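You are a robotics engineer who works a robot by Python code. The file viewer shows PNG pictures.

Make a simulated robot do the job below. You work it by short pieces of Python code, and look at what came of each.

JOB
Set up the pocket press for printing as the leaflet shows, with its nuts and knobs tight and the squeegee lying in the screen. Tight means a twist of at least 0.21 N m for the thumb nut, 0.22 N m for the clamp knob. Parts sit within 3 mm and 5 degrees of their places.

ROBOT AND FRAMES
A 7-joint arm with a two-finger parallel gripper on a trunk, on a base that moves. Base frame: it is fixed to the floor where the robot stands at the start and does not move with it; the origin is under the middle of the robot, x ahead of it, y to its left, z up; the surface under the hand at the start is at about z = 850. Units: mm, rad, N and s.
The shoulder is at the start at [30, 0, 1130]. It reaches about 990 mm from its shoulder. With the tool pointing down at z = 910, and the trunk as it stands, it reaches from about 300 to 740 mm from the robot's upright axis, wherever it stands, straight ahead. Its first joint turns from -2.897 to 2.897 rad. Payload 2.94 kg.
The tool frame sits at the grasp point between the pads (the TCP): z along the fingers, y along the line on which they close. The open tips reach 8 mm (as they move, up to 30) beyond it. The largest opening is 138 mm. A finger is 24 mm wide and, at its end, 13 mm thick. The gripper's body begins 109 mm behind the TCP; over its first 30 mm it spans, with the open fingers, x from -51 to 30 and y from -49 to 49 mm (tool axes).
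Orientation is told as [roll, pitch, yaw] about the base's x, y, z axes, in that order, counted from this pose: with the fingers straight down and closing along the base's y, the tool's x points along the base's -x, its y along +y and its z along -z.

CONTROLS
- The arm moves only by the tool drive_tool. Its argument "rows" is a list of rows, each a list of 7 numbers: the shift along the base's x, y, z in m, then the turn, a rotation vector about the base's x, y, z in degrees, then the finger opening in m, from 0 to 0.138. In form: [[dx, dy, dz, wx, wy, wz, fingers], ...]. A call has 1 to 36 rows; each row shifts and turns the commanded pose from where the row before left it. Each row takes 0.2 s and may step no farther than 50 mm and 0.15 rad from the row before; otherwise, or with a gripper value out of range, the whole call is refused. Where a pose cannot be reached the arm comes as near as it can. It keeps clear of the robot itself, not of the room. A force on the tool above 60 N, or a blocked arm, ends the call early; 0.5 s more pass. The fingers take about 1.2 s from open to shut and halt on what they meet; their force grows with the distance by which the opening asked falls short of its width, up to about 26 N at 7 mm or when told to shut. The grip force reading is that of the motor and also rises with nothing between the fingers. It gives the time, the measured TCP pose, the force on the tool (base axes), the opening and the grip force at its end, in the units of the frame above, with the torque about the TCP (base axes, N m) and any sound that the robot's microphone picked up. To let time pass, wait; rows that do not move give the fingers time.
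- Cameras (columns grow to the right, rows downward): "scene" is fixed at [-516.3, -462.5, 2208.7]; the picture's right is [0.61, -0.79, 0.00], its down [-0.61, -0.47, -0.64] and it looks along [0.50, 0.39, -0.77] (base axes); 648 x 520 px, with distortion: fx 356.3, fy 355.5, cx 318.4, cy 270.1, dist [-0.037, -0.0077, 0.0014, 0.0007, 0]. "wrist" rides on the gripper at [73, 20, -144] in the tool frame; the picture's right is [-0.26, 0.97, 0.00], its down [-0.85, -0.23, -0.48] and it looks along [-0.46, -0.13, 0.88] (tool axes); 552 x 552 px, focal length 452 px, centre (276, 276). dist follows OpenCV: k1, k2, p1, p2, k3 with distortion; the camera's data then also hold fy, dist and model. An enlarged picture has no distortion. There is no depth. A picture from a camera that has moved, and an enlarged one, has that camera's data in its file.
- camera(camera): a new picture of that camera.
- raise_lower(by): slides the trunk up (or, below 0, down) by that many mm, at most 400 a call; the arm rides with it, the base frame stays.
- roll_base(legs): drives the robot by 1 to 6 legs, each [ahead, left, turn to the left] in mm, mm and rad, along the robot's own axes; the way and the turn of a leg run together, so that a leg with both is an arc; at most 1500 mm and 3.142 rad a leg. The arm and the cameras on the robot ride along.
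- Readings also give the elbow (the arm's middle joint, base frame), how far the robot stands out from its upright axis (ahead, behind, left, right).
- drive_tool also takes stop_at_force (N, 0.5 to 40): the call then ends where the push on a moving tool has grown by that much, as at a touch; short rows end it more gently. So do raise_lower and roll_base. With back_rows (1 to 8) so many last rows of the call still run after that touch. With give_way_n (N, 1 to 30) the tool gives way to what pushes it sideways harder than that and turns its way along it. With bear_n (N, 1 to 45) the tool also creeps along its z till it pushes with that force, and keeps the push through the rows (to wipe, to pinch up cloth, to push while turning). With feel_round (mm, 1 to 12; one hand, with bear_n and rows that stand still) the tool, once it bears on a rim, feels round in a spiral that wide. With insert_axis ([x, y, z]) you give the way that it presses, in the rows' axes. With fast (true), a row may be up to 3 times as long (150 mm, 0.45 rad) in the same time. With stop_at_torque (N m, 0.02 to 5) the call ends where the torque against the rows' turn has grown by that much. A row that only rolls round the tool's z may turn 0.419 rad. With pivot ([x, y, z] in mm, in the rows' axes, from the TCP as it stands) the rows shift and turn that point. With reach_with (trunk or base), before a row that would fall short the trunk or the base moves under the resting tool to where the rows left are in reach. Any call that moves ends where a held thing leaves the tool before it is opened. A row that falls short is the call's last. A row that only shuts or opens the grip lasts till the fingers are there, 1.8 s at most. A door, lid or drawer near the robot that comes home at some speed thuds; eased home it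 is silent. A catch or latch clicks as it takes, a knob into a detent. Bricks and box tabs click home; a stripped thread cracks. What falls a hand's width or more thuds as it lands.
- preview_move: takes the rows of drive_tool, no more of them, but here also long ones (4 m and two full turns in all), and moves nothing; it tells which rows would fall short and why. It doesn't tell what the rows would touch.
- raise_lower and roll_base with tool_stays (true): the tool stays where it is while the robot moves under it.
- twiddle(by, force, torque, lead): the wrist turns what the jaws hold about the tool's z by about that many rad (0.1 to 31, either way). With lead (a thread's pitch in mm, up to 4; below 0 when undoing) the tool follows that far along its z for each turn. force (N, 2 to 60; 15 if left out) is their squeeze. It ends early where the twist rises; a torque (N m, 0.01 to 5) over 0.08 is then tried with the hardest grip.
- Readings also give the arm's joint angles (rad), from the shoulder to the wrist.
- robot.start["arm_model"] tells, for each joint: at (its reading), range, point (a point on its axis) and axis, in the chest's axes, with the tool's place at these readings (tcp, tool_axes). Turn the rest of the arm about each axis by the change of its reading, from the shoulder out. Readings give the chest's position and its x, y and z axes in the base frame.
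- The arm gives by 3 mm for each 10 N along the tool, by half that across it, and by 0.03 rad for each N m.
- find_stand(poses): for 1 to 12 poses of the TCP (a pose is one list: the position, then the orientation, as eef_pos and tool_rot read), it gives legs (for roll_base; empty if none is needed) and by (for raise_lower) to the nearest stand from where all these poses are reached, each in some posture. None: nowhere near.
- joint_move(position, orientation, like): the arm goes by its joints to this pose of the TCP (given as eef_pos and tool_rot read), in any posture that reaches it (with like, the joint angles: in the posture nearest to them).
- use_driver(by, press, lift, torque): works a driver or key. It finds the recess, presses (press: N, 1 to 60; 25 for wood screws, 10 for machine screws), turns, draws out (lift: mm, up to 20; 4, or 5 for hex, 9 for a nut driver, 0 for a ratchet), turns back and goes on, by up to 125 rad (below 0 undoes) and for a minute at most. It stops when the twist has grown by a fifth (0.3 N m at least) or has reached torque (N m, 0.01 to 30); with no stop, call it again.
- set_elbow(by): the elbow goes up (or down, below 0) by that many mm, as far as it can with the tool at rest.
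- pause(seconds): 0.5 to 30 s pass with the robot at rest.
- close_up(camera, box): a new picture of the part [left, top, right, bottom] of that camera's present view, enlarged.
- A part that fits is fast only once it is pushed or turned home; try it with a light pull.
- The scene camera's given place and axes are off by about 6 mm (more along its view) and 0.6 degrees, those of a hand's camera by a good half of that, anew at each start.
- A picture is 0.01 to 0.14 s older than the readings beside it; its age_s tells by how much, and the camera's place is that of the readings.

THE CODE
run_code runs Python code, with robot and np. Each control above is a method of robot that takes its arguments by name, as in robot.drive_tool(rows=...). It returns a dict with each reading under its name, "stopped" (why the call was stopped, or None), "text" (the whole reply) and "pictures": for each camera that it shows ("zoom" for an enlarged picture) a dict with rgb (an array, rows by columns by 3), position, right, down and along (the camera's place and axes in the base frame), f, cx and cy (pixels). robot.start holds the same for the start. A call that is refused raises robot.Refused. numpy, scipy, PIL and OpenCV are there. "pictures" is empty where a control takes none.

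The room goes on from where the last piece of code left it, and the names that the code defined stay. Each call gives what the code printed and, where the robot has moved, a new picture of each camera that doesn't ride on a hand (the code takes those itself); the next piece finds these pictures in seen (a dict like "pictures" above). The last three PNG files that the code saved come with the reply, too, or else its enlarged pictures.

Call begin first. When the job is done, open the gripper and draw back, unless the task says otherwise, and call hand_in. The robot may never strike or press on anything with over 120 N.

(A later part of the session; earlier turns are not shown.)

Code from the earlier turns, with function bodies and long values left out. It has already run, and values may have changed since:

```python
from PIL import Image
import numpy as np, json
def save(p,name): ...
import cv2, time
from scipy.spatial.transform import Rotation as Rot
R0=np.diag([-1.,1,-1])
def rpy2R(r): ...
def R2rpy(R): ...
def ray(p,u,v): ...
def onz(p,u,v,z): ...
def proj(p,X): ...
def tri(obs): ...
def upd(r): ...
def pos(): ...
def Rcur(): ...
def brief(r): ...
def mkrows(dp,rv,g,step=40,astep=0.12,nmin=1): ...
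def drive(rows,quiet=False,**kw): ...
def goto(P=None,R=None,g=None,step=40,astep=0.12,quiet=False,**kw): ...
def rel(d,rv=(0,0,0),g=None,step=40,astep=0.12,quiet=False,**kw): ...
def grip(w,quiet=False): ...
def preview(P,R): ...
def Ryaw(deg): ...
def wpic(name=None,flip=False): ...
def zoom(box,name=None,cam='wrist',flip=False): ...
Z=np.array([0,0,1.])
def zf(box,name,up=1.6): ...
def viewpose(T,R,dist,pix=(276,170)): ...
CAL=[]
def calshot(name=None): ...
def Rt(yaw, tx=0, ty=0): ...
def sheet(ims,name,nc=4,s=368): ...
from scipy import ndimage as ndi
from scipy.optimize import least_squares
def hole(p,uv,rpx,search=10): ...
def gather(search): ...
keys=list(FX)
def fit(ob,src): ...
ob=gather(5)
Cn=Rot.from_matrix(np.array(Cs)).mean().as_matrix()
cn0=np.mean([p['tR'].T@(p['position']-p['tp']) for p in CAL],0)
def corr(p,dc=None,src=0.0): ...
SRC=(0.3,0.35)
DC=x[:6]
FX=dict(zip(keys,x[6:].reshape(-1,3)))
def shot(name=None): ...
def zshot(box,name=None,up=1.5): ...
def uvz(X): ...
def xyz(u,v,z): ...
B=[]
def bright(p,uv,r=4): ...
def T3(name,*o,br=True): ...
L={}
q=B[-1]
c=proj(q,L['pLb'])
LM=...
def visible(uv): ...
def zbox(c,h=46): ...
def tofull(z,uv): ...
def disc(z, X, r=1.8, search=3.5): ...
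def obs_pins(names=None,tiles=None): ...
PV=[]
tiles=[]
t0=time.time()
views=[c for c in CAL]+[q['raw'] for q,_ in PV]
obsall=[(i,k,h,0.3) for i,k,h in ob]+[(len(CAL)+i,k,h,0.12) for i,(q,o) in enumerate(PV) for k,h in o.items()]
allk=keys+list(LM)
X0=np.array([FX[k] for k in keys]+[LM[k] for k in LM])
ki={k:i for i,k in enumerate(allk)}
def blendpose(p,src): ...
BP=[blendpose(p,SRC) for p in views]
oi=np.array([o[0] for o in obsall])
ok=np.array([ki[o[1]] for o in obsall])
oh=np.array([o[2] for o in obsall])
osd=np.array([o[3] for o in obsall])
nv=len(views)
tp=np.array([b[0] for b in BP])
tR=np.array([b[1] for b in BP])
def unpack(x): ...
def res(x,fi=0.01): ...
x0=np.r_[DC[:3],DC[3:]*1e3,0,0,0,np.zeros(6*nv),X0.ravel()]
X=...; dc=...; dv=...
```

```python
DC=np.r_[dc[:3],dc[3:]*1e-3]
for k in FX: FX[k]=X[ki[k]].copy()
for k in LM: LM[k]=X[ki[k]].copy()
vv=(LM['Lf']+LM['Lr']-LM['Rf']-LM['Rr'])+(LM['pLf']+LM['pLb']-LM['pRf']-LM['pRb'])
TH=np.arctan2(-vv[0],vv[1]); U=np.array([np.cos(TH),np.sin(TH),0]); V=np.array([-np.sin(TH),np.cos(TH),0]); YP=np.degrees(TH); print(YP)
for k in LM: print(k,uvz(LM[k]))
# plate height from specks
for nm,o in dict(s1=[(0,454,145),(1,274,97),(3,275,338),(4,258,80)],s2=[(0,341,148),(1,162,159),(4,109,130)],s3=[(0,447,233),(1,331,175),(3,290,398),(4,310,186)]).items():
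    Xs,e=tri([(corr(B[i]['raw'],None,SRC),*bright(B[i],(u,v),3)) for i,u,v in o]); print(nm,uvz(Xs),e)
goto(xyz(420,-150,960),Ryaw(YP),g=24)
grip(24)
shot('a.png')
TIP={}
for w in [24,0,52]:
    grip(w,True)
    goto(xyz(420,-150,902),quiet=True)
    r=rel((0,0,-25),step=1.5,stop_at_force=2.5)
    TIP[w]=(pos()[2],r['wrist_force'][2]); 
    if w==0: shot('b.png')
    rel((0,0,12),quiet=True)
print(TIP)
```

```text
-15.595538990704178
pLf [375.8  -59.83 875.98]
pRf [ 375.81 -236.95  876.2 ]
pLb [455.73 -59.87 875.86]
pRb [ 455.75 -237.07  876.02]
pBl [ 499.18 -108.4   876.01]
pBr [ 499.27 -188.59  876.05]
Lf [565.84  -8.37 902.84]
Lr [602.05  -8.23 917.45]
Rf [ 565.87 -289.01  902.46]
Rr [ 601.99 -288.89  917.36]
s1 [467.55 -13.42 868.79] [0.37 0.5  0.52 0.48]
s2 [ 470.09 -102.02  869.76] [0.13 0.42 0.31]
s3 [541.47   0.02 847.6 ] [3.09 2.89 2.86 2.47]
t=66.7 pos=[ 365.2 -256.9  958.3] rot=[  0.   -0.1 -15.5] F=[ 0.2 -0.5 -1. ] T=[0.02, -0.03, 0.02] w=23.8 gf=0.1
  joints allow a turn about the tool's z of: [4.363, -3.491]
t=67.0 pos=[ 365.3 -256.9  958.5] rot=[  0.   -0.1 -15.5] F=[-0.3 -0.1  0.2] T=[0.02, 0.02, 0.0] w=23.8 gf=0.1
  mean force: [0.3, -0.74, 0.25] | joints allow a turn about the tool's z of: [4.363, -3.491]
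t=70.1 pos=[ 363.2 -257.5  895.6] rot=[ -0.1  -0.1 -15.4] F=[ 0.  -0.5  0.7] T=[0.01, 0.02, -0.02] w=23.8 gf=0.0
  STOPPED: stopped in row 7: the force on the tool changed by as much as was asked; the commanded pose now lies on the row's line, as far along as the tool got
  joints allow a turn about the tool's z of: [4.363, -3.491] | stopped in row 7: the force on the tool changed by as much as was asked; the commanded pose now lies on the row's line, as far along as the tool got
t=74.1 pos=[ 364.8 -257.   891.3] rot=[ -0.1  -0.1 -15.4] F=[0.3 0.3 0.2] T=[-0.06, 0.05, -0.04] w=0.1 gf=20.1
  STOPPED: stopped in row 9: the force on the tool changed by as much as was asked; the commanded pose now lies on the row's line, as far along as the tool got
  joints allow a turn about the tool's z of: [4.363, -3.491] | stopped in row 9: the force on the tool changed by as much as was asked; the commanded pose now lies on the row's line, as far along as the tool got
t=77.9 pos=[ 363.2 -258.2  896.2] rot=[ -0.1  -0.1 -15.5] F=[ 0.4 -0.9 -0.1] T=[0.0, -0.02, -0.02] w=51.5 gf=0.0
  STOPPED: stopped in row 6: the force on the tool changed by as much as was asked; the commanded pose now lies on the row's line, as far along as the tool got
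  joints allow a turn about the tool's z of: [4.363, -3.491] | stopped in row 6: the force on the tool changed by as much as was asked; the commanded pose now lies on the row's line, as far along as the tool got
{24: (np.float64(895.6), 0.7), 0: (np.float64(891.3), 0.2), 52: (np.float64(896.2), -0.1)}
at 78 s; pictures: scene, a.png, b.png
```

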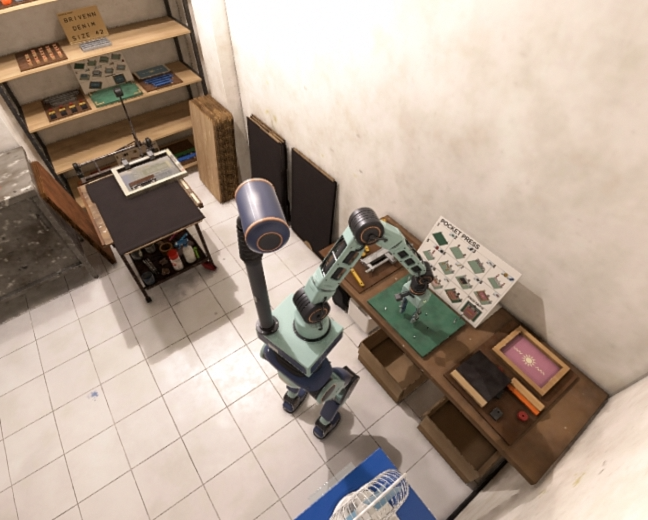

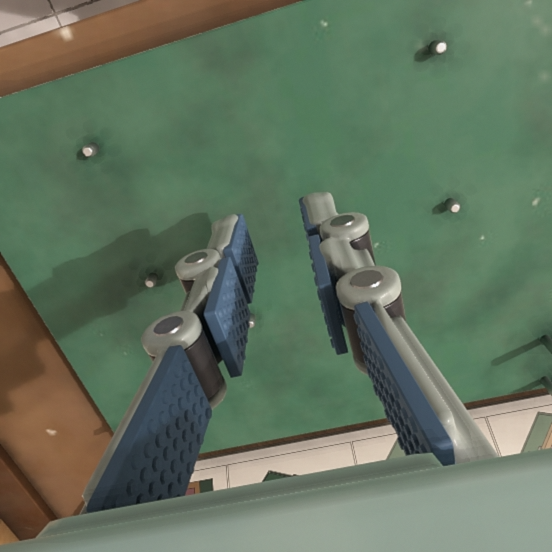

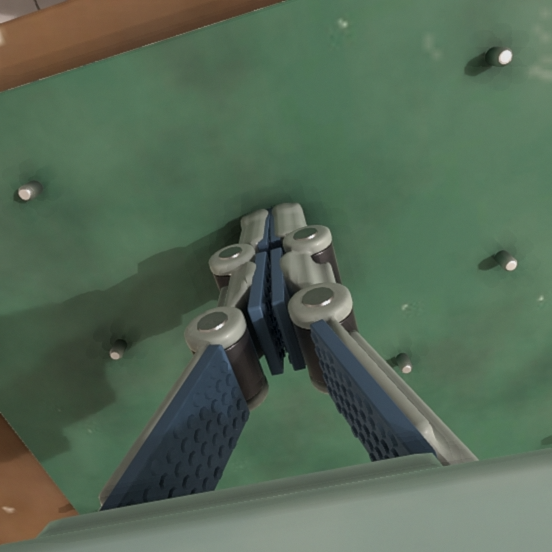

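```python
def bacam(i):
    Rv=Rot.from_rotvec(dv[i,3:]*1e-3).as_matrix()@tR[i]; pv=tp[i]+dv[i,:3]
    C=Rv@Cn; c=pv+Rv@cn0+C@DC[:3]; C=C@Rot.from_rotvec(DC[3:]).as_matrix()
    q=dict(views[i]); q['position']=c; q['right'],q['down'],q['along']=C.T; return q
BC=[bacam(i) for i in range(nv)]
def ortho(q,c,size,z,res=0.25,ax=None):
    # top view of plane z, picture up = +U, picture left = +V
    a,b=(U,V) if ax is None else ax
    n=int(size/res); g=(np.arange(n)+.5-n/2)*res; gx,gy=np.meshgrid(g,g)
    Xw=np.array([c[0],c[1],z])-gy[...,None]*a-gx[...,None]*b
    uv=proj(q,Xw.reshape(-1,3)).reshape(n,n,2).astype(np.float32)-.5
    return cv2.remap(q['rgb'],uv[...,0],uv[...,1],cv2.INTER_CUBIC)
def planez(c,ids,zs,size=24):
    out=[]
    for z in zs:
        ims=[]
        for i in ids:
            if not visible(proj(BC[i],c)): continue
            im=ortho(BC[i],c,size,z,0.5)[:,:,0].astype(float); im=ndi.gaussian_filter(im,1.5)-ndi.gaussian_filter(im,6); ims.append(im/im.std())
        out.append(np.mean(ims,0).var())
    return zs[int(np.argmax(out))],max(out),len(ims)
for c in [xyz(467.5,-13,867),xyz(470,-101,867),xyz(485,-42,867)]:
    print(planez(c,range(14,24),np.arange(860,874,0.25)))
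for uv in [(252,76),(366,143),(349,195)]:
    c=onz(BC[0],*uv,860); print(planez(c,range(14),np.arange(850,868,0.25),16))
c=onz(BC[0],83,216,850); print(planez(c,range(24),np.arange(844,858,0.25),24))
b1=(FX['b1a']+FX['b1b'])/2; d=FX['b1b']-FX['b1a']; yb1=np.degrees(np.arctan2(d[1],d[0])); print(b1,yb1)
goto(pos()+[0,0,90],g=36,quiet=True)
goto(b1+[0,0,95],Ryaw(yb1))
q=shot('a.png'); c=proj(q,b1); print(c); z=zshot(zbox(c,70),'b.png')
```

```text
(np.float64(866.75), np.float64(0.9650466925234418), 8)
(np.float64(866.75), np.float64(0.9633065569289605), 9)
(np.float64(866.75), np.float64(0.9520241852275332), 8)
(np.float64(859.0), np.float64(0.8661439221360661), 14)
(np.float64(859.25), np.float64(0.9788853480944298), 14)
(np.float64(859.5), np.float64(0.7704696665890548), 14)
(np.float64(850.75), np.float64(0.8797381775176062), 10)
[482.87 152.31 886.93] -0.6419142480185394
t=82.1 pos=[482.6 153.9 981. ] rot=[ 0.1 -0.1 -0.9] F=[ 0.2 -0.2  0.4] T=[0.0, 0.0, -0.01] w=35.5 gf=0.0
  joints allow a turn about the tool's z of: [3.491, -4.189]
[274.04 185.97]
at 82 s; pictures: scene, a.png, b.png
```

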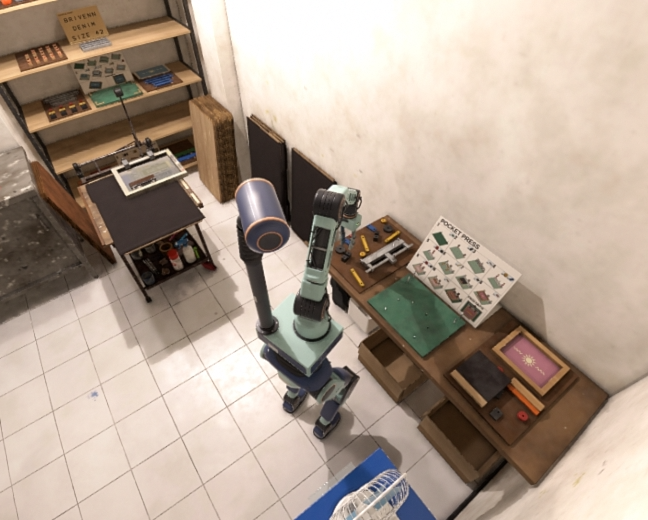

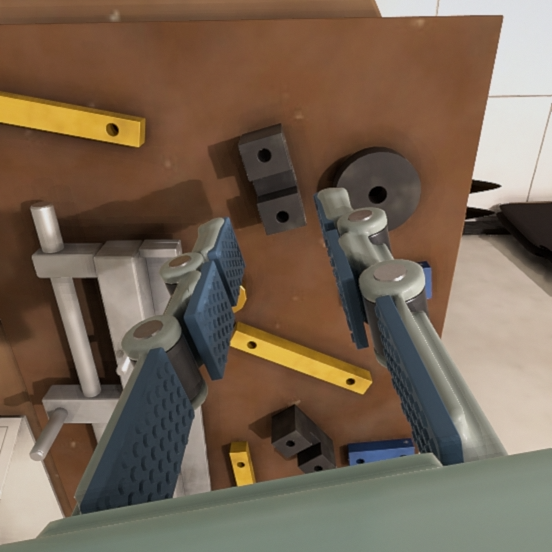

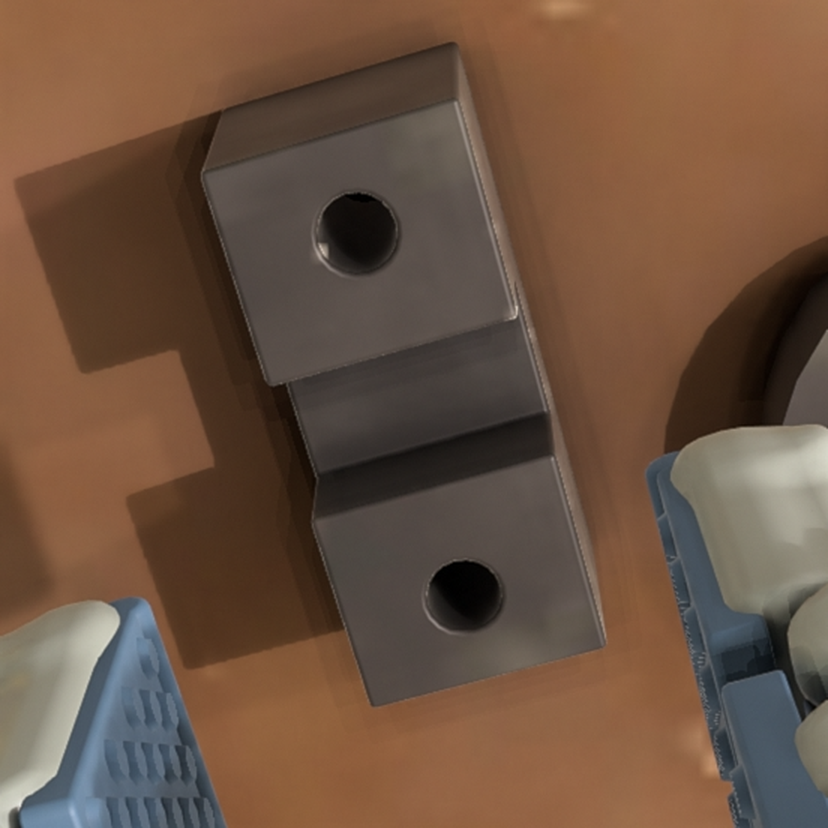

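```python
def zp(z,u,v,h): return onz(z,u/z['up'],v/z['up'],h)
ax=np.array([np.cos(np.radians(yb1)),np.sin(np.radians(yb1)),0]); ay=np.cross(Z,ax)
for uv in [(202,173),(456,100),(517,319),(270,386),(313,522),(554,457),(606,643),(372,706),(357,233),(464,596),(315,243),(399,222)]:
    P=zp(z,*uv,887)-b1; print(uv,round(P@ax,2),round(P@ay,2))
for h in [870,872,874,876]:
    print(h,[(round((zp(z,*uv,h)-b1)@ax,2),round((zp(z,*uv,h)-b1)@ay,2)) for uv in [(318,474),(547,412)]])
print([(round((zp(z,*uv,859)-b1)@ax,2),round((zp(z,*uv,859)-b1)@ay,2)) for uv in [(223,108),(456,43)]])
```

```text
(202, 173) -26.45 -12.09
(456, 100) -26.33 11.41
(517, 319) -6.03 11.53
(270, 386) -6.25 -12.12
(313, 522) 7.49 -12.18
(554, 457) 7.58 11.48
(606, 643) 27.12 11.6
(372, 706) 27.27 -12.19
(357, 233) -17.56 -0.32
(464, 596) 18.64 -0.38
(315, 243) -17.74 -4.22
(399, 222) -17.46 3.6
870 [(np.float64(8.43), np.float64(-12.63)), (np.float64(8.54), np.float64(11.21))]
872 [(np.float64(7.8), np.float64(-12.36)), (np.float64(7.92), np.float64(11.3))]
874 [(np.float64(7.17), np.float64(-12.09)), (np.float64(7.29), np.float64(11.38))]
876 [(np.float64(6.54), np.float64(-11.81)), (np.float64(6.66), np.float64(11.47))]
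[(np.float64(-26.48), np.float64(-12.11)), (np.float64(-26.12), np.float64(11.59))]
at 82 s; pictures: none, as the robot has not moved
```

```python
def settle(P,R,tol=0.8,n=2):
    for i in range(n):
        if np.linalg.norm(pos()-P)<tol and np.linalg.norm(Rot.from_matrix(R@Rcur().T).as_rotvec())<0.004: break
        goto(P,R,quiet=True)
def circ(z,X,r,search=3.0,dark=True,axes=None,ch=None):
    # centre of a circular edge of radius r lying in the level plane through X; returns world point
    X=np.array(X,float); s=z['f']/((X-z['position'])@z['along'])
    th=np.linspace(0,2*np.pi,48,endpoint=False); ring=np.c_[np.cos(th),np.sin(th),0*th]
    if axes is not None: ring=ring@axes.T
    im=z['rgb'].astype(np.float32); im=im.max(2) if ch is None else im[:,:,ch]
    img=cv2.GaussianBlur(np.log(im+12),(0,0),1.0)
    g=np.arange(-search*s,search*s,0.7); gx,gy=np.meshgrid(g,g)
    def samp(rr):
        return np.stack([cv2.remap(img,(gx+a-.5).astype(np.float32),(gy+b-.5).astype(np.float32),cv2.INTER_LINEAR) for a,b in proj(z,X+ring*rr)])
    d=samp(r+0.3)-samp(r-0.3)
    sc=(np.clip(d,-0.1,0.35) if dark else np.minimum(np.abs(d),0.3)).mean(0)
    sc=ndi.gaussian_filter(sc,1.5)
    j,i=np.unravel_index(sc.argmax(),sc.shape)
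    uv=proj(z,X)+[gx[j,i],gy[j,i]]
    o,dd=ray(z,*uv); nrm=Z if axes is None else axes[:,2]
    return o+dd*((X-o)@nrm)/(dd@nrm),sc.max()
def draw(z,circles=(),pts=(),lines=(),name=None,up=1.5):
    im=cv2.resize(z['rgb'],None,fx=up,fy=up,interpolation=cv2.INTER_CUBIC)
    th=np.linspace(0,2*np.pi,24,endpoint=False); ring=np.c_[np.cos(th),np.sin(th),0*th]
    for X,r in circles:
        for a,b in proj(z,np.array(X)+ring*r)*up: cv2.circle(im,(int(a*8-4),int(b*8-4)),9,(0,255,255),-1,cv2.LINE_AA,3)
    for X in pts:
        a,b=proj(z,X)*up; cv2.circle(im,(int(a*8-4),int(b*8-4)),20,(255,0,0),-1,cv2.LINE_AA,3)
    for ln in lines:
        cv2.polylines(im,[(proj(z,np.array(ln))*up*8-4).astype(np.int32)],False,(0,255,0),1,cv2.LINE_AA,3)
    if name: Image.fromarray(im).save(name)
    return im
def toolpose(q):
    C=np.array([q['right'],q['down'],q['along']]).T@Rot.from_rotvec(DC[3:]).as_matrix().T
    Rt_=C@Cn.T; return q['position']-C@DC[:3]-Rt_@cn0,Rt_
R=Ryaw(yb1); P=b1.copy(); P[2]=925
goto(P,R,g=34,quiet=True); settle(P,R)
q=shot('a.png')
P[2]=894
r=goto(P,R,step=5,stop_at_force=4)
if not r['stopped']:
    grip(0); zg=pos()[2]
    rel((0,0,60),step=15)
    q=shot('b.png')
```

```text
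t=85.3 pos=[481.6 151.8 916.6] rot=[-0.2  0.4 -1. ] F=[ 0.1 -0.3  0.2] T=[-0.01, 0.06, -0.04] w=33.6 gf=0.2
  STOPPED: stopped in row 4: the force on the tool changed by as much as was asked; the commanded pose now lies on the row's line, as far along as the tool got
  joints allow a turn about the tool's z of: [3.491, -4.189] | stopped in row 4: the force on the tool changed by as much as was asked; the commanded pose now lies on the row's line, as far along as the tool got
at 85 s; pictures: scene, a.png
```

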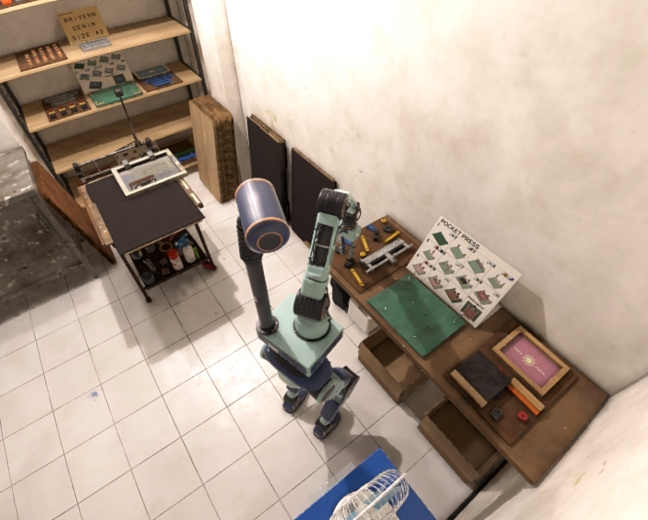

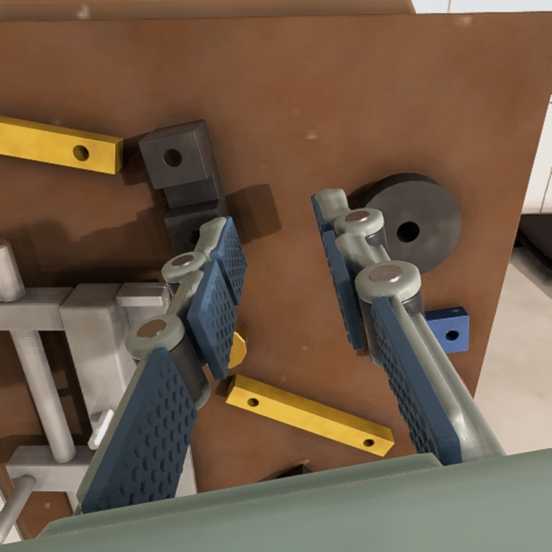

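```python
qbad=q
print(toolpose(q)[0],q['raw']['position'],q['raw']['tp'],q['raw']['age_s'])
shot('a.png')
rel((0,0,40),step=10)
q=shot('b.png')
print(onz(qbad,173,157,887),onz(qbad,408,232,873.5),onz(qbad,81,153,871),FX['b1a'],FX['w1'],FX['r1b'])
zoom([320,215,410,295],'c.png',cam='scene')
```

```text
[482.39 150.01 925.47] [ 409.7  171.6 1071.1] [482.8 149.8 925.2] 0.022
t=86.5 pos=[481.6 150.7 957.1] rot=[-0.1  0.3 -0.9] F=[-0.1  0.7  0.9] T=[-0.02, 0.02, 0.02] w=33.6 gf=0.1
  joints allow a turn about the tool's z of: [3.491, -4.189]
[442.   116.83 887.  ] [509.38 206.88 873.5 ] [431.31  73.35 871.  ] [464.8  152.52 886.91] [509.01 207.78 873.47] [431.02  74.49 870.76]
at 86 s; pictures: scene, a.png, b.png, c.png
```

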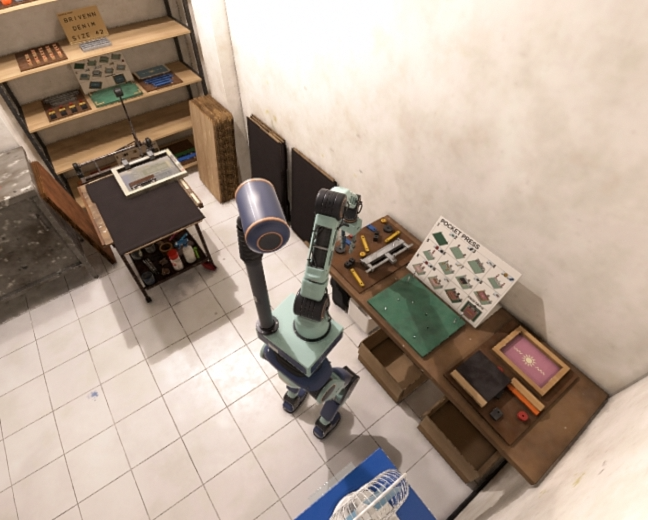

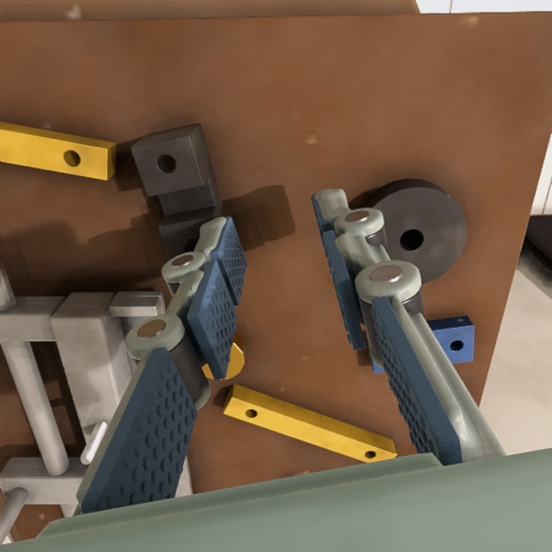

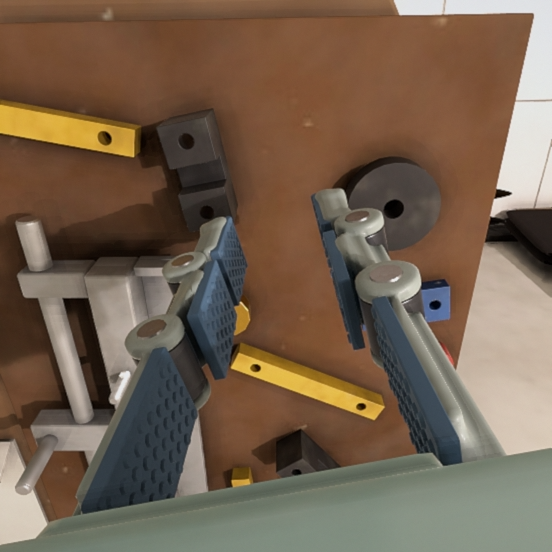

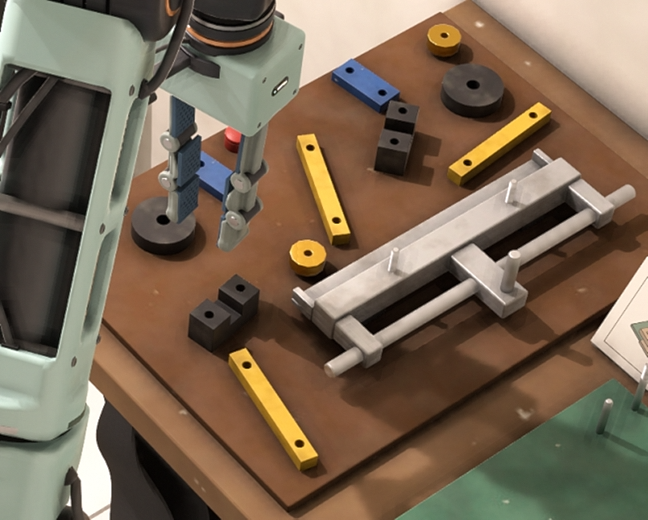

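```python
goto([460,118,985],Ryaw(0))
q=shot('a.png')
a0=onz(qbad,173,157,887); z=zshot(zbox(proj(q,a0+[18,0,0]),70))
ha,s1=circ(z,a0,3.9); hb,s2=circ(z,a0+[36,0,0],3.9,search=5); print(ha,hb,s1,s2,np.linalg.norm(ha-hb))
draw(z,[(ha,3.9),(hb,3.9)],name='b.png')
b1=(ha+hb)/2; d=hb-ha; yb1=np.degrees(np.arctan2(d[1],d[0])); print(b1,yb1)
def fingers(P,yaw,w,h,t=14):
    a=np.array([np.cos(np.radians(yaw)),np.sin(np.radians(yaw)),0]); b=np.cross(Z,a); c=np.array([P[0],P[1],h])
    return [[c+a*i*12+b*sg*(w/2+j*t) for i,j in [(-1,0),(1,0),(1,1),(-1,1),(-1,0)]] for sg in (1,-1)]
draw(q,lines=fingers(b1,yb1,34,871),name='a.png')
```

```text
t=87.4 pos=[459.9 118.7 984. ] rot=[-0.1 -0.7  0. ] F=[0.2 0.1 0.2] T=[-0.02, 0.05, 0.02] w=33.6 gf=0.1
  joints allow a turn about the tool's z of: [3.665, -4.189]
[442.06 117.56 887.  ] [478.07 114.27 887.  ] 0.26791832 0.27118954 36.160594377246916
[460.06 115.91 887.  ] -5.220109070151949
at 87 s; pictures: scene, b.png, a.png
```

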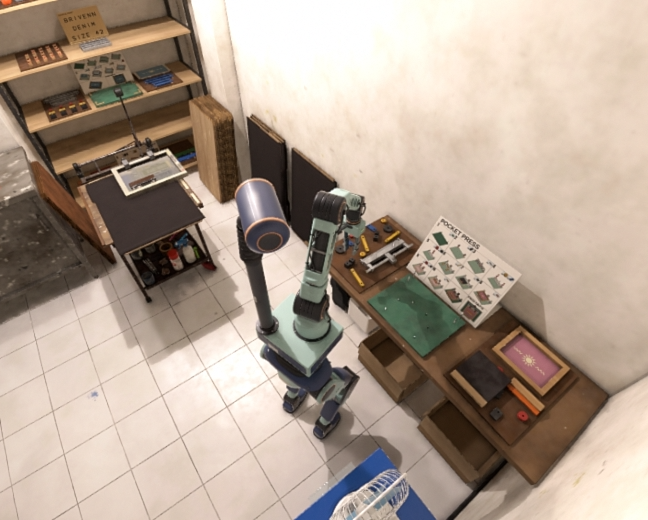

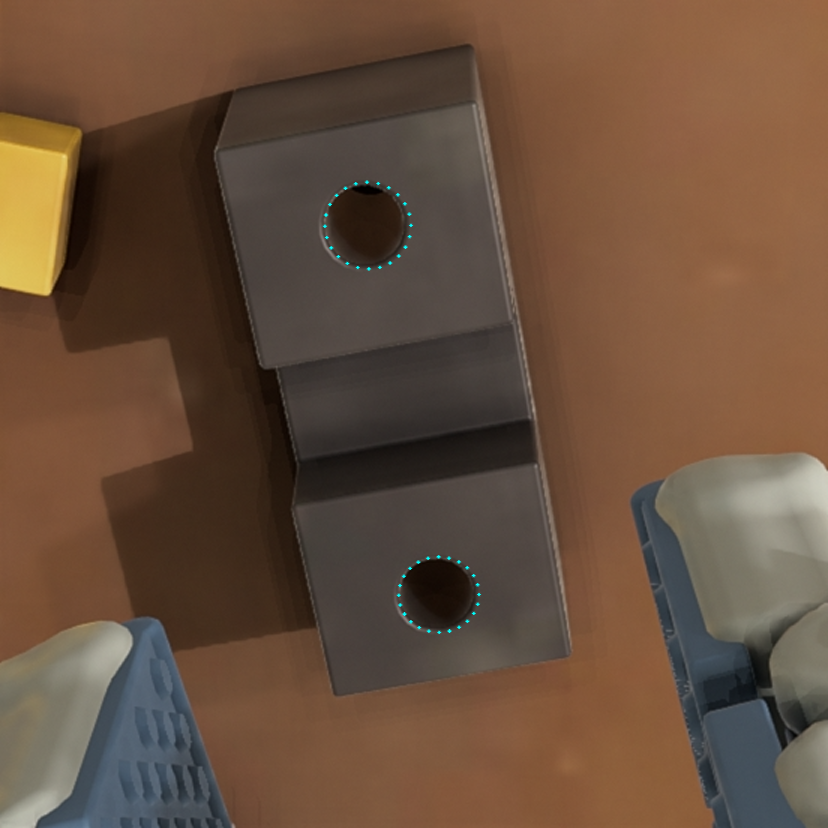

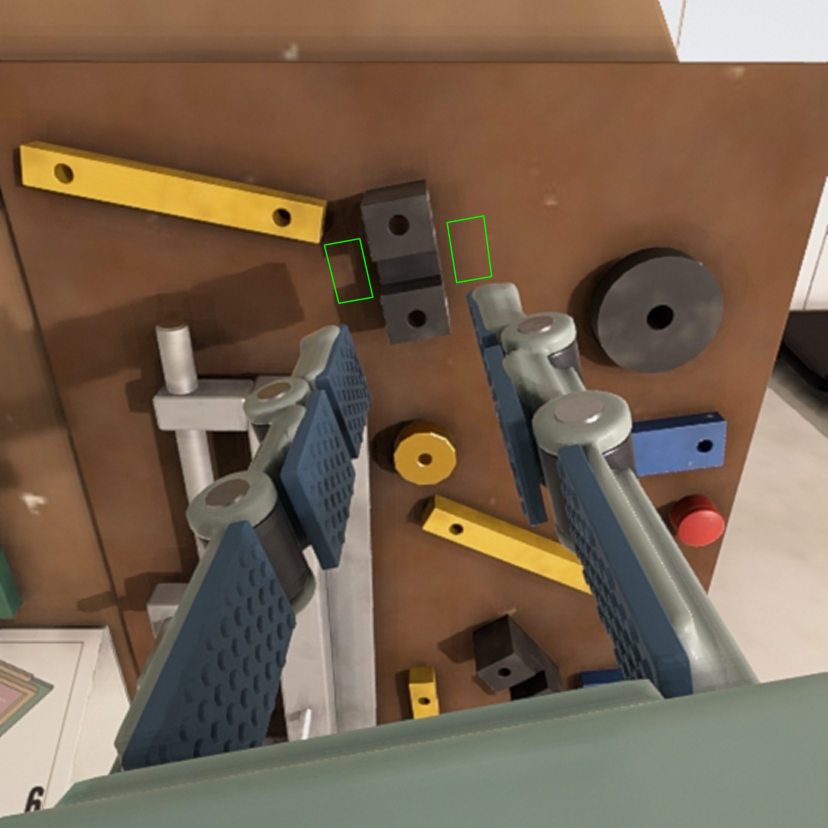

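```python
R=Ryaw(yb1); P=b1.copy(); P[2]=928; P[0]+=1
goto(P,R,g=30.5,step=20,quiet=True); settle(P,R)
q=shot('a.png')
z=zshot(zbox(proj(q,b1),90))
ha2,s1=circ(z,ha,3.9); hb2,s2=circ(z,hb,3.9); print(ha2,hb2,s1,s2,toolpose(q)[0])
if min(s1,s2)>0.15 and np.linalg.norm(ha2-ha)<2:
    P[2]=895
    r=goto(P,R,step=5,stop_at_force=4)
    if not r['stopped']:
        grip(0); zg=pos()[2]
        rel((0,0,60),step=15)
        q=shot('b.png')
```

```text
[442.11 117.58 887.  ] [478.34 114.38 887.  ] 0.25185284 0.2076822 [461.01 115.8  928.94]
t=91.1 pos=[461.2 115.4 893.9] rot=[ 0.1 -0.2 -5.5] F=[ 0.1 -0.5  0.4] T=[-0.03, -0.02, 0.01] w=30.6 gf=0.0
  joints allow a turn about the tool's z of: [3.491, -4.189]
t=91.6 pos=[461.2 115.5 894.2] rot=[ 0.1 -0.2 -5.5] F=[-0.3 -0.6 -0.2] T=[0.0, -0.01, -0.04] w=23.9 gf=25.8
  mean force: [0.14, -0.12, 0.0] | joints allow a turn about the tool's z of: [3.491, -4.189]
t=92.9 pos=[461.7 116.9 954.7] rot=[ 0.1 -0.2 -5.5] F=[-0.4  0.8 -1.7] T=[0.0, 0.02, -0.02] w=23.9 gf=26.0
  joints allow a turn about the tool's z of: [3.491, -4.189]
at 93 s; pictures: scene, a.png, b.png
```

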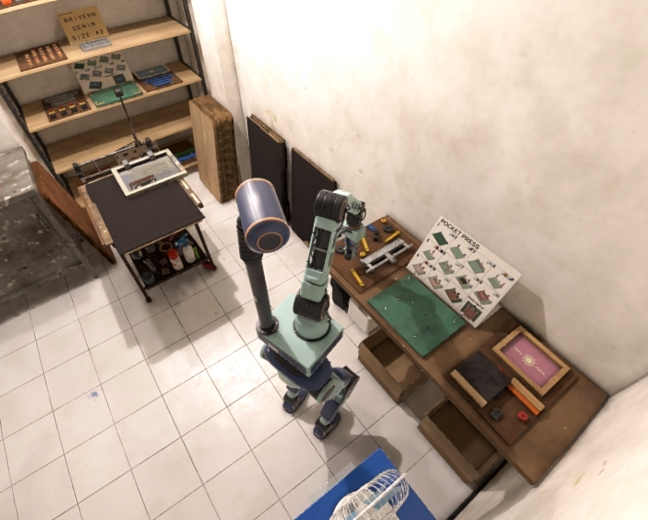

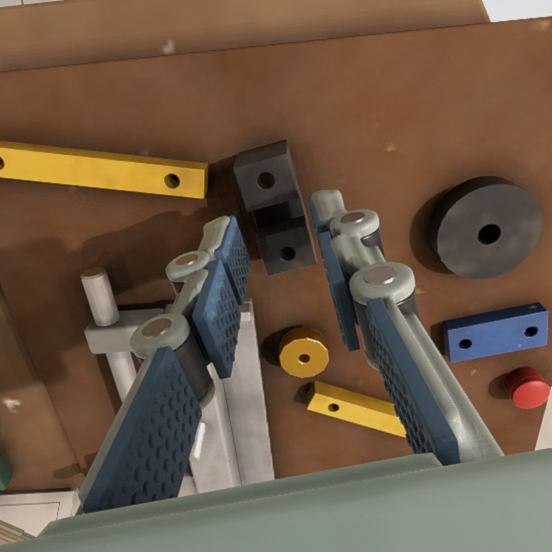

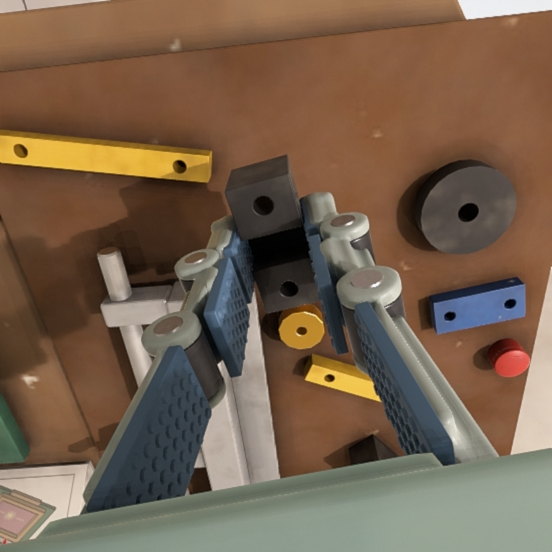

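```python
def held(guess,r,name=None,search=3.0,h=75,dark=True):
    q=shot(); Pt,Rt_=toolpose(q); G=[Pt+Rt_@np.array(g,float) for g in guess]
    z=zshot(zbox(proj(q,np.mean(G,0)),h)); out=[]; cs=[]
    for g in G:
        Xh,s=circ(z,g,r,search,axes=Rt_,dark=dark); out.append(Rt_.T@(Xh-Pt)); cs.append((Xh,r)); print('  held',out[-1],round(float(s),2))
    if name: draw(z,cs,name=name)
    return np.array(out)
LR={'Lr':2.2,'Rr':2.2}
def loc(names=None,verbose=True,minsc=0):
    q=shot(); Pt,Rt_=toolpose(q); o={}
    for k in (names or LM):
        c=proj(q,LM[k]); u,v=c
        if not(10<u<542 and 10<v<440): continue
        z=zshot(zbox(c)); uv,scv,s=disc(z,LM[k],r=LR.get(k,1.8),search=3)
        if scv>15: o[k]=(tofull(z,uv),scv)
    def cam(x):
        Rv=Rot.from_rotvec(x[3:]*1e-3).as_matrix()@Rt_; pv=Pt+x[:3]
        C=Rv@Cn; c=pv+Rv@cn0+C@DC[:3]; C=C@Rot.from_rotvec(DC[3:]).as_matrix()
        qq=dict(q); qq['position']=c; qq['right'],qq['down'],qq['along']=C.T; return qq,pv,Rv
    def rs(x):
        qq=cam(x)[0]
        return np.concatenate([(proj(qq,LM[k])-o[k][0])/0.2 for k in o]+[x[:3]/0.5,x[3:]/1.2])
    s=least_squares(rs,np.zeros(6),loss='soft_l1',f_scale=1.5)
    qq,pv,Rv=cam(s.x)
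    if verbose: print('  loc',s.x,{k:(np.round(np.linalg.norm(proj(qq,LM[k])-o[k][0]),1).item(),int(o[k][1])) for k in o})
    return qq,pv,Rv
def pose2(H,A,Bp,z):
    # upright tool pose that puts held points H[0],H[1] (tool frame) over A,Bp
    h=(R0@H.T).T; dh=h[1]-h[0]; dw=Bp-A
    yaw=np.degrees(np.arctan2(dw[1],dw[0])-np.arctan2(dh[1],dh[0])); yaw=(yaw+180)%360-180
    R=Ryaw(yaw); P=(A+Bp)/2-R@H.mean(0); P[2]=z; return P,R
def servo(P,R,names=None,n=4,tol=0.35,atol=0.25):
    for i in range(n):
        qq,pv,Rv=loc(names)
        e=P-pv; rv=np.degrees(Rot.from_matrix(R@Rv.T).as_rotvec()); print('err',e,rv)
        if (np.linalg.norm(e[:2])<tol and np.abs(rv).max()<atol) or i==n-1: break
        rel(e,rv,quiet=True)
    return qq,pv,Rv
H=held([(18,0,zg-887),(-18,0,zg-887)],3.9,'a.png')
P,R=pose2(H,LM['Rf'],LM['Rr'],917.4+35+12); print(P,np.degrees(R2rpy(R)))
goto(pos()+[0,0,50],quiet=True); goto([430,-120,1005],R,quiet=True); goto(P+[0,0,35],R,quiet=True); goto(P,R,step=15)
qq,pv,Rv=servo(P,R,['pRb','pBr','pBl'])
save(qq,'b.png')
```

```text
held [20.02  0.42  7.2 ] 0.33
  held [-16.36   0.48   7.2 ] 0.27
[ 486.39 -436.23  964.4 ] [  0.     0.   -15.49]
t=100.0 pos=[ 487.  -436.   965.8] rot=[ -0.1  -0.2 -15.5] F=[ 0.5  0.6 -2.9] T=[0.03, -0.05, 0.0] w=23.9 gf=25.9
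  joints allow a turn about the tool's z of: [4.014, -2.793]
  loc [0. 0. 0. 0. 0. 0.] {}
err [-1.08  0.   -1.41] [ 0.13  0.11 -0.02]
  loc [0. 0. 0. 0. 0. 0.] {}
err [-0.34  1.6   0.58] [ 0.04  0.14 -0.12]
  loc [0. 0. 0. 0. 0. 0.] {}
err [-0.8  -0.86  0.5 ] [-0.27 -0.32  0.46]
  loc [0. 0. 0. 0. 0. 0.] {}
err [-0.15 -0.05 -0.09] [ 0.29  0.21 -0.19]
at 102 s; pictures: scene, a.png, b.png
```

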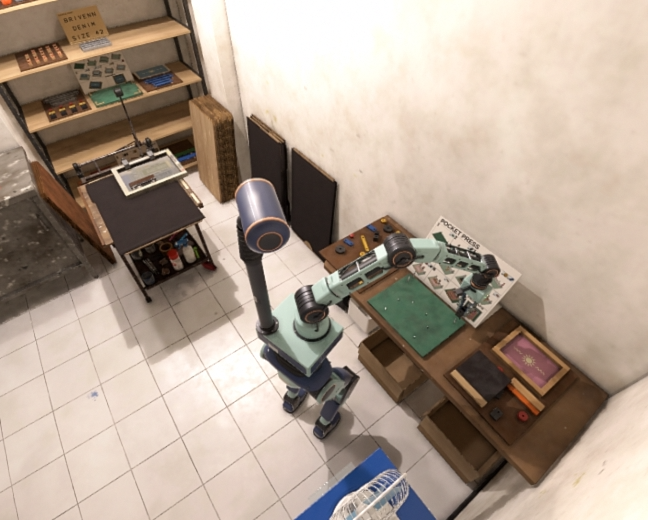

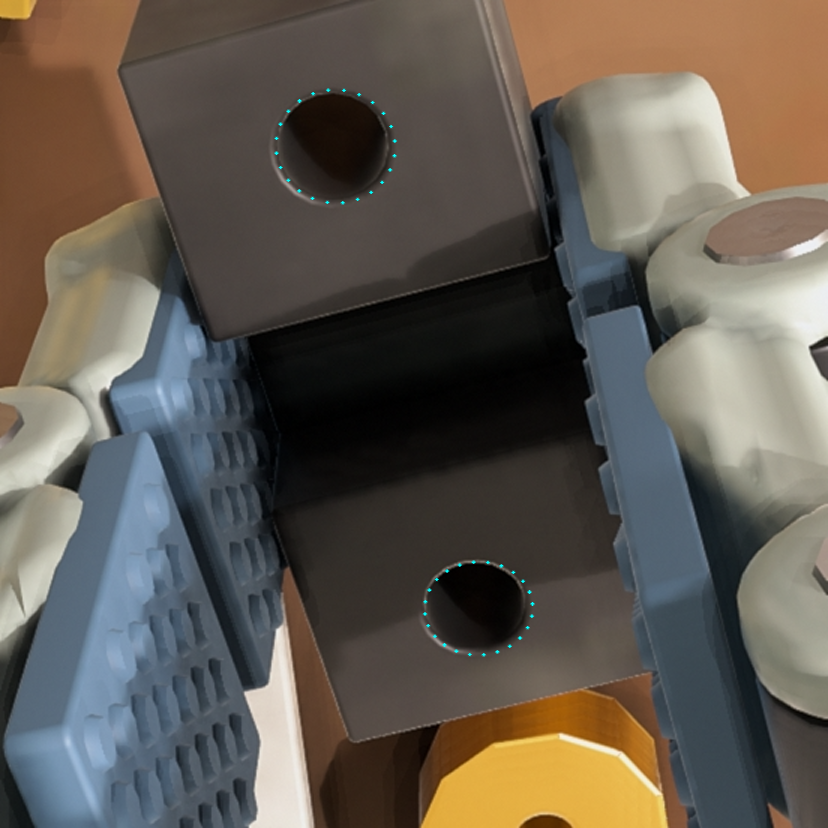

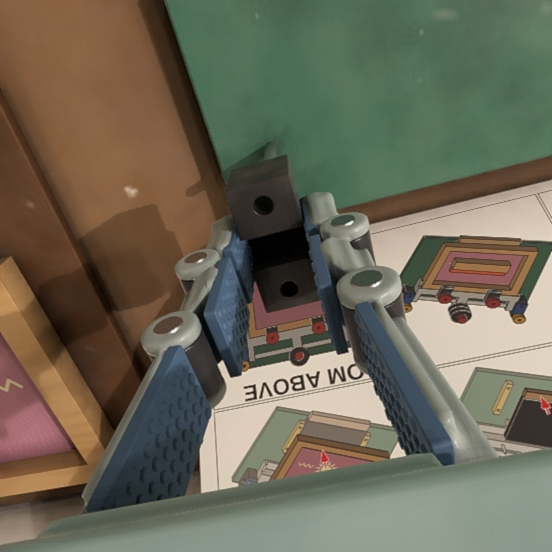

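```python
ZP=866.75
foot=LM['Rf'].copy(); foot[2]=ZP
z=zshot(zbox(proj(qq,foot),60)); draw(z,[(foot,3)],name='a.png')
zend=ZP+ (zg-859.1)
r=rel((0,0,-22),step=2.5,stop_at_force=4)
shot('b.png'); print(zend)
```

```text
t=104.2 pos=[ 486.3 -436.4  942.7] rot=[ -0.2  -0.3 -15.3] F=[ 0.4  0.2 -2.9] T=[0.03, -0.01, -0.02] w=23.9 gf=26.0
  joints allow a turn about the tool's z of: [4.014, -2.793]
901.85
at 104 s; pictures: scene, a.png, b.png
```

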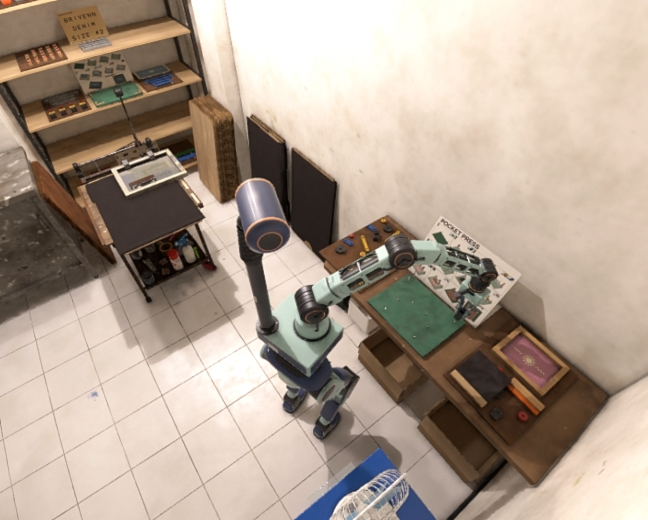

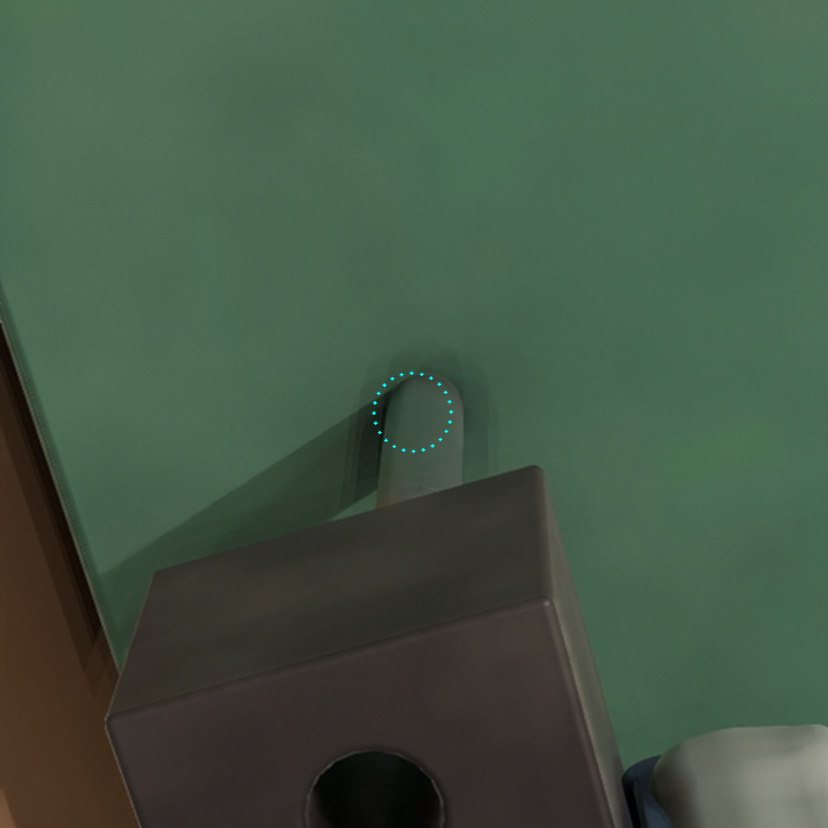

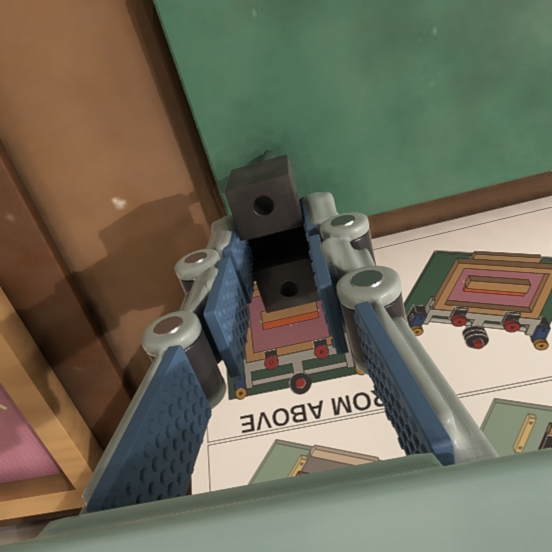

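```python
rel(0.6*V,quiet=True)
r=rel((0,0,-43),step=3,stop_at_force=5)
shot('b.png')
```

```text
t=107.9 pos=[ 486.5 -435.2  900.7] rot=[ -0.1  -0.3 -15.4] F=[0.1 0.5 2.4] T=[0.11, 0.06, -0.05] w=23.9 gf=26.4
  joints allow a turn about the tool's z of: [4.014, -2.793]
at 108 s; pictures: scene, b.png
```

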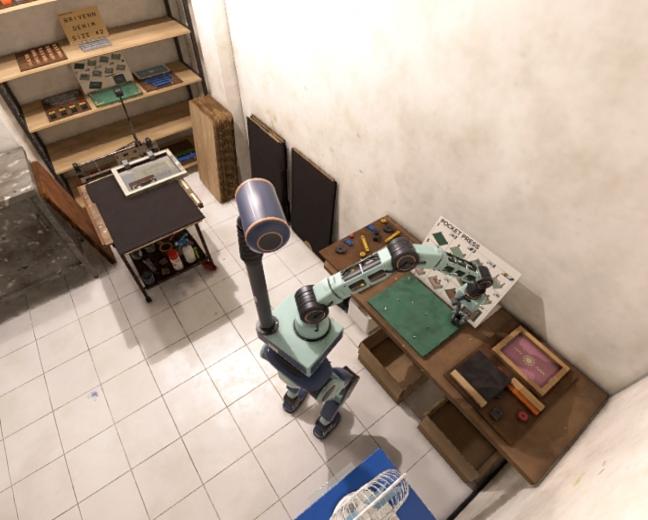

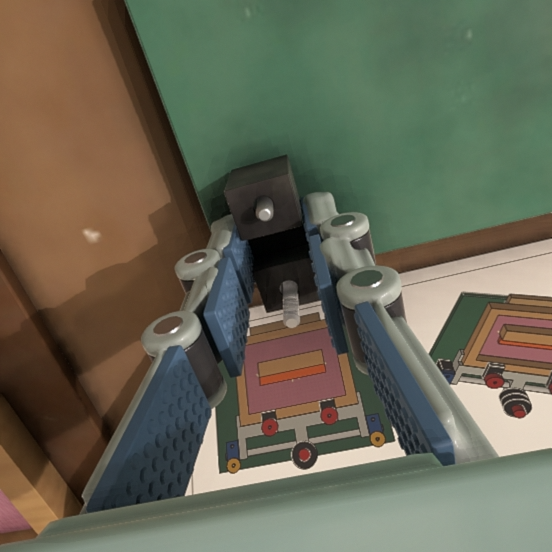

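```python
grip(36,True); rel((0,0,80),step=20,quiet=True)
shot('c.png')
def yawof(a,b): d=b-a; return np.degrees(np.arctan2(d[1],d[0]))
def look2(a,b,r,h=90,name='a.png',zn='b.png',w=31,zh=70):
    q=shot(); z=zshot(zbox(proj(q,(a+b)/2),zh))
    ha,s1=circ(z,a,r); hb,s2=circ(z,b,r); print('holes',ha,hb,round(float(s1),2),round(float(s2),2),'moved',ha-a,hb-b,np.linalg.norm(ha-hb))
    c=(ha+hb)/2; y=yawof(ha,hb)
    if zn: draw(z,[(ha,r),(hb,r)],name=zn,up=1)
    if name: draw(q,lines=fingers(c,y,w,868),name=name)
    return ha,hb,min(s1,s2)
a,b=FX['b2a'],FX['b2b']; c=(a+b)/2; y=yawof(a,b)
goto([480,-200,1020],quiet=True); goto([600,60,1020],Ryaw(y),quiet=True); goto([c[0],c[1],975],Ryaw(y),g=31)
ha,hb,s=look2(a,b,3.9)
```

```text
t=114.4 pos=[695.7 114.8 973.2] rot=[ 0.1  0.3 21.5] F=[ 0.4 -0.3 -0.2] T=[0.02, 0.0, -0.03] w=30.6 gf=0.0
  joints allow a turn about the tool's z of: [3.491, -2.967]
holes [678.53 107.19 887.31] [712.11 120.59 887.32] 0.32 0.32 moved [-1.71  0.9   0.  ] [-1.61  0.86  0.  ] 36.16086223582719
at 114 s; pictures: scene, c.png, b.png, a.png
```

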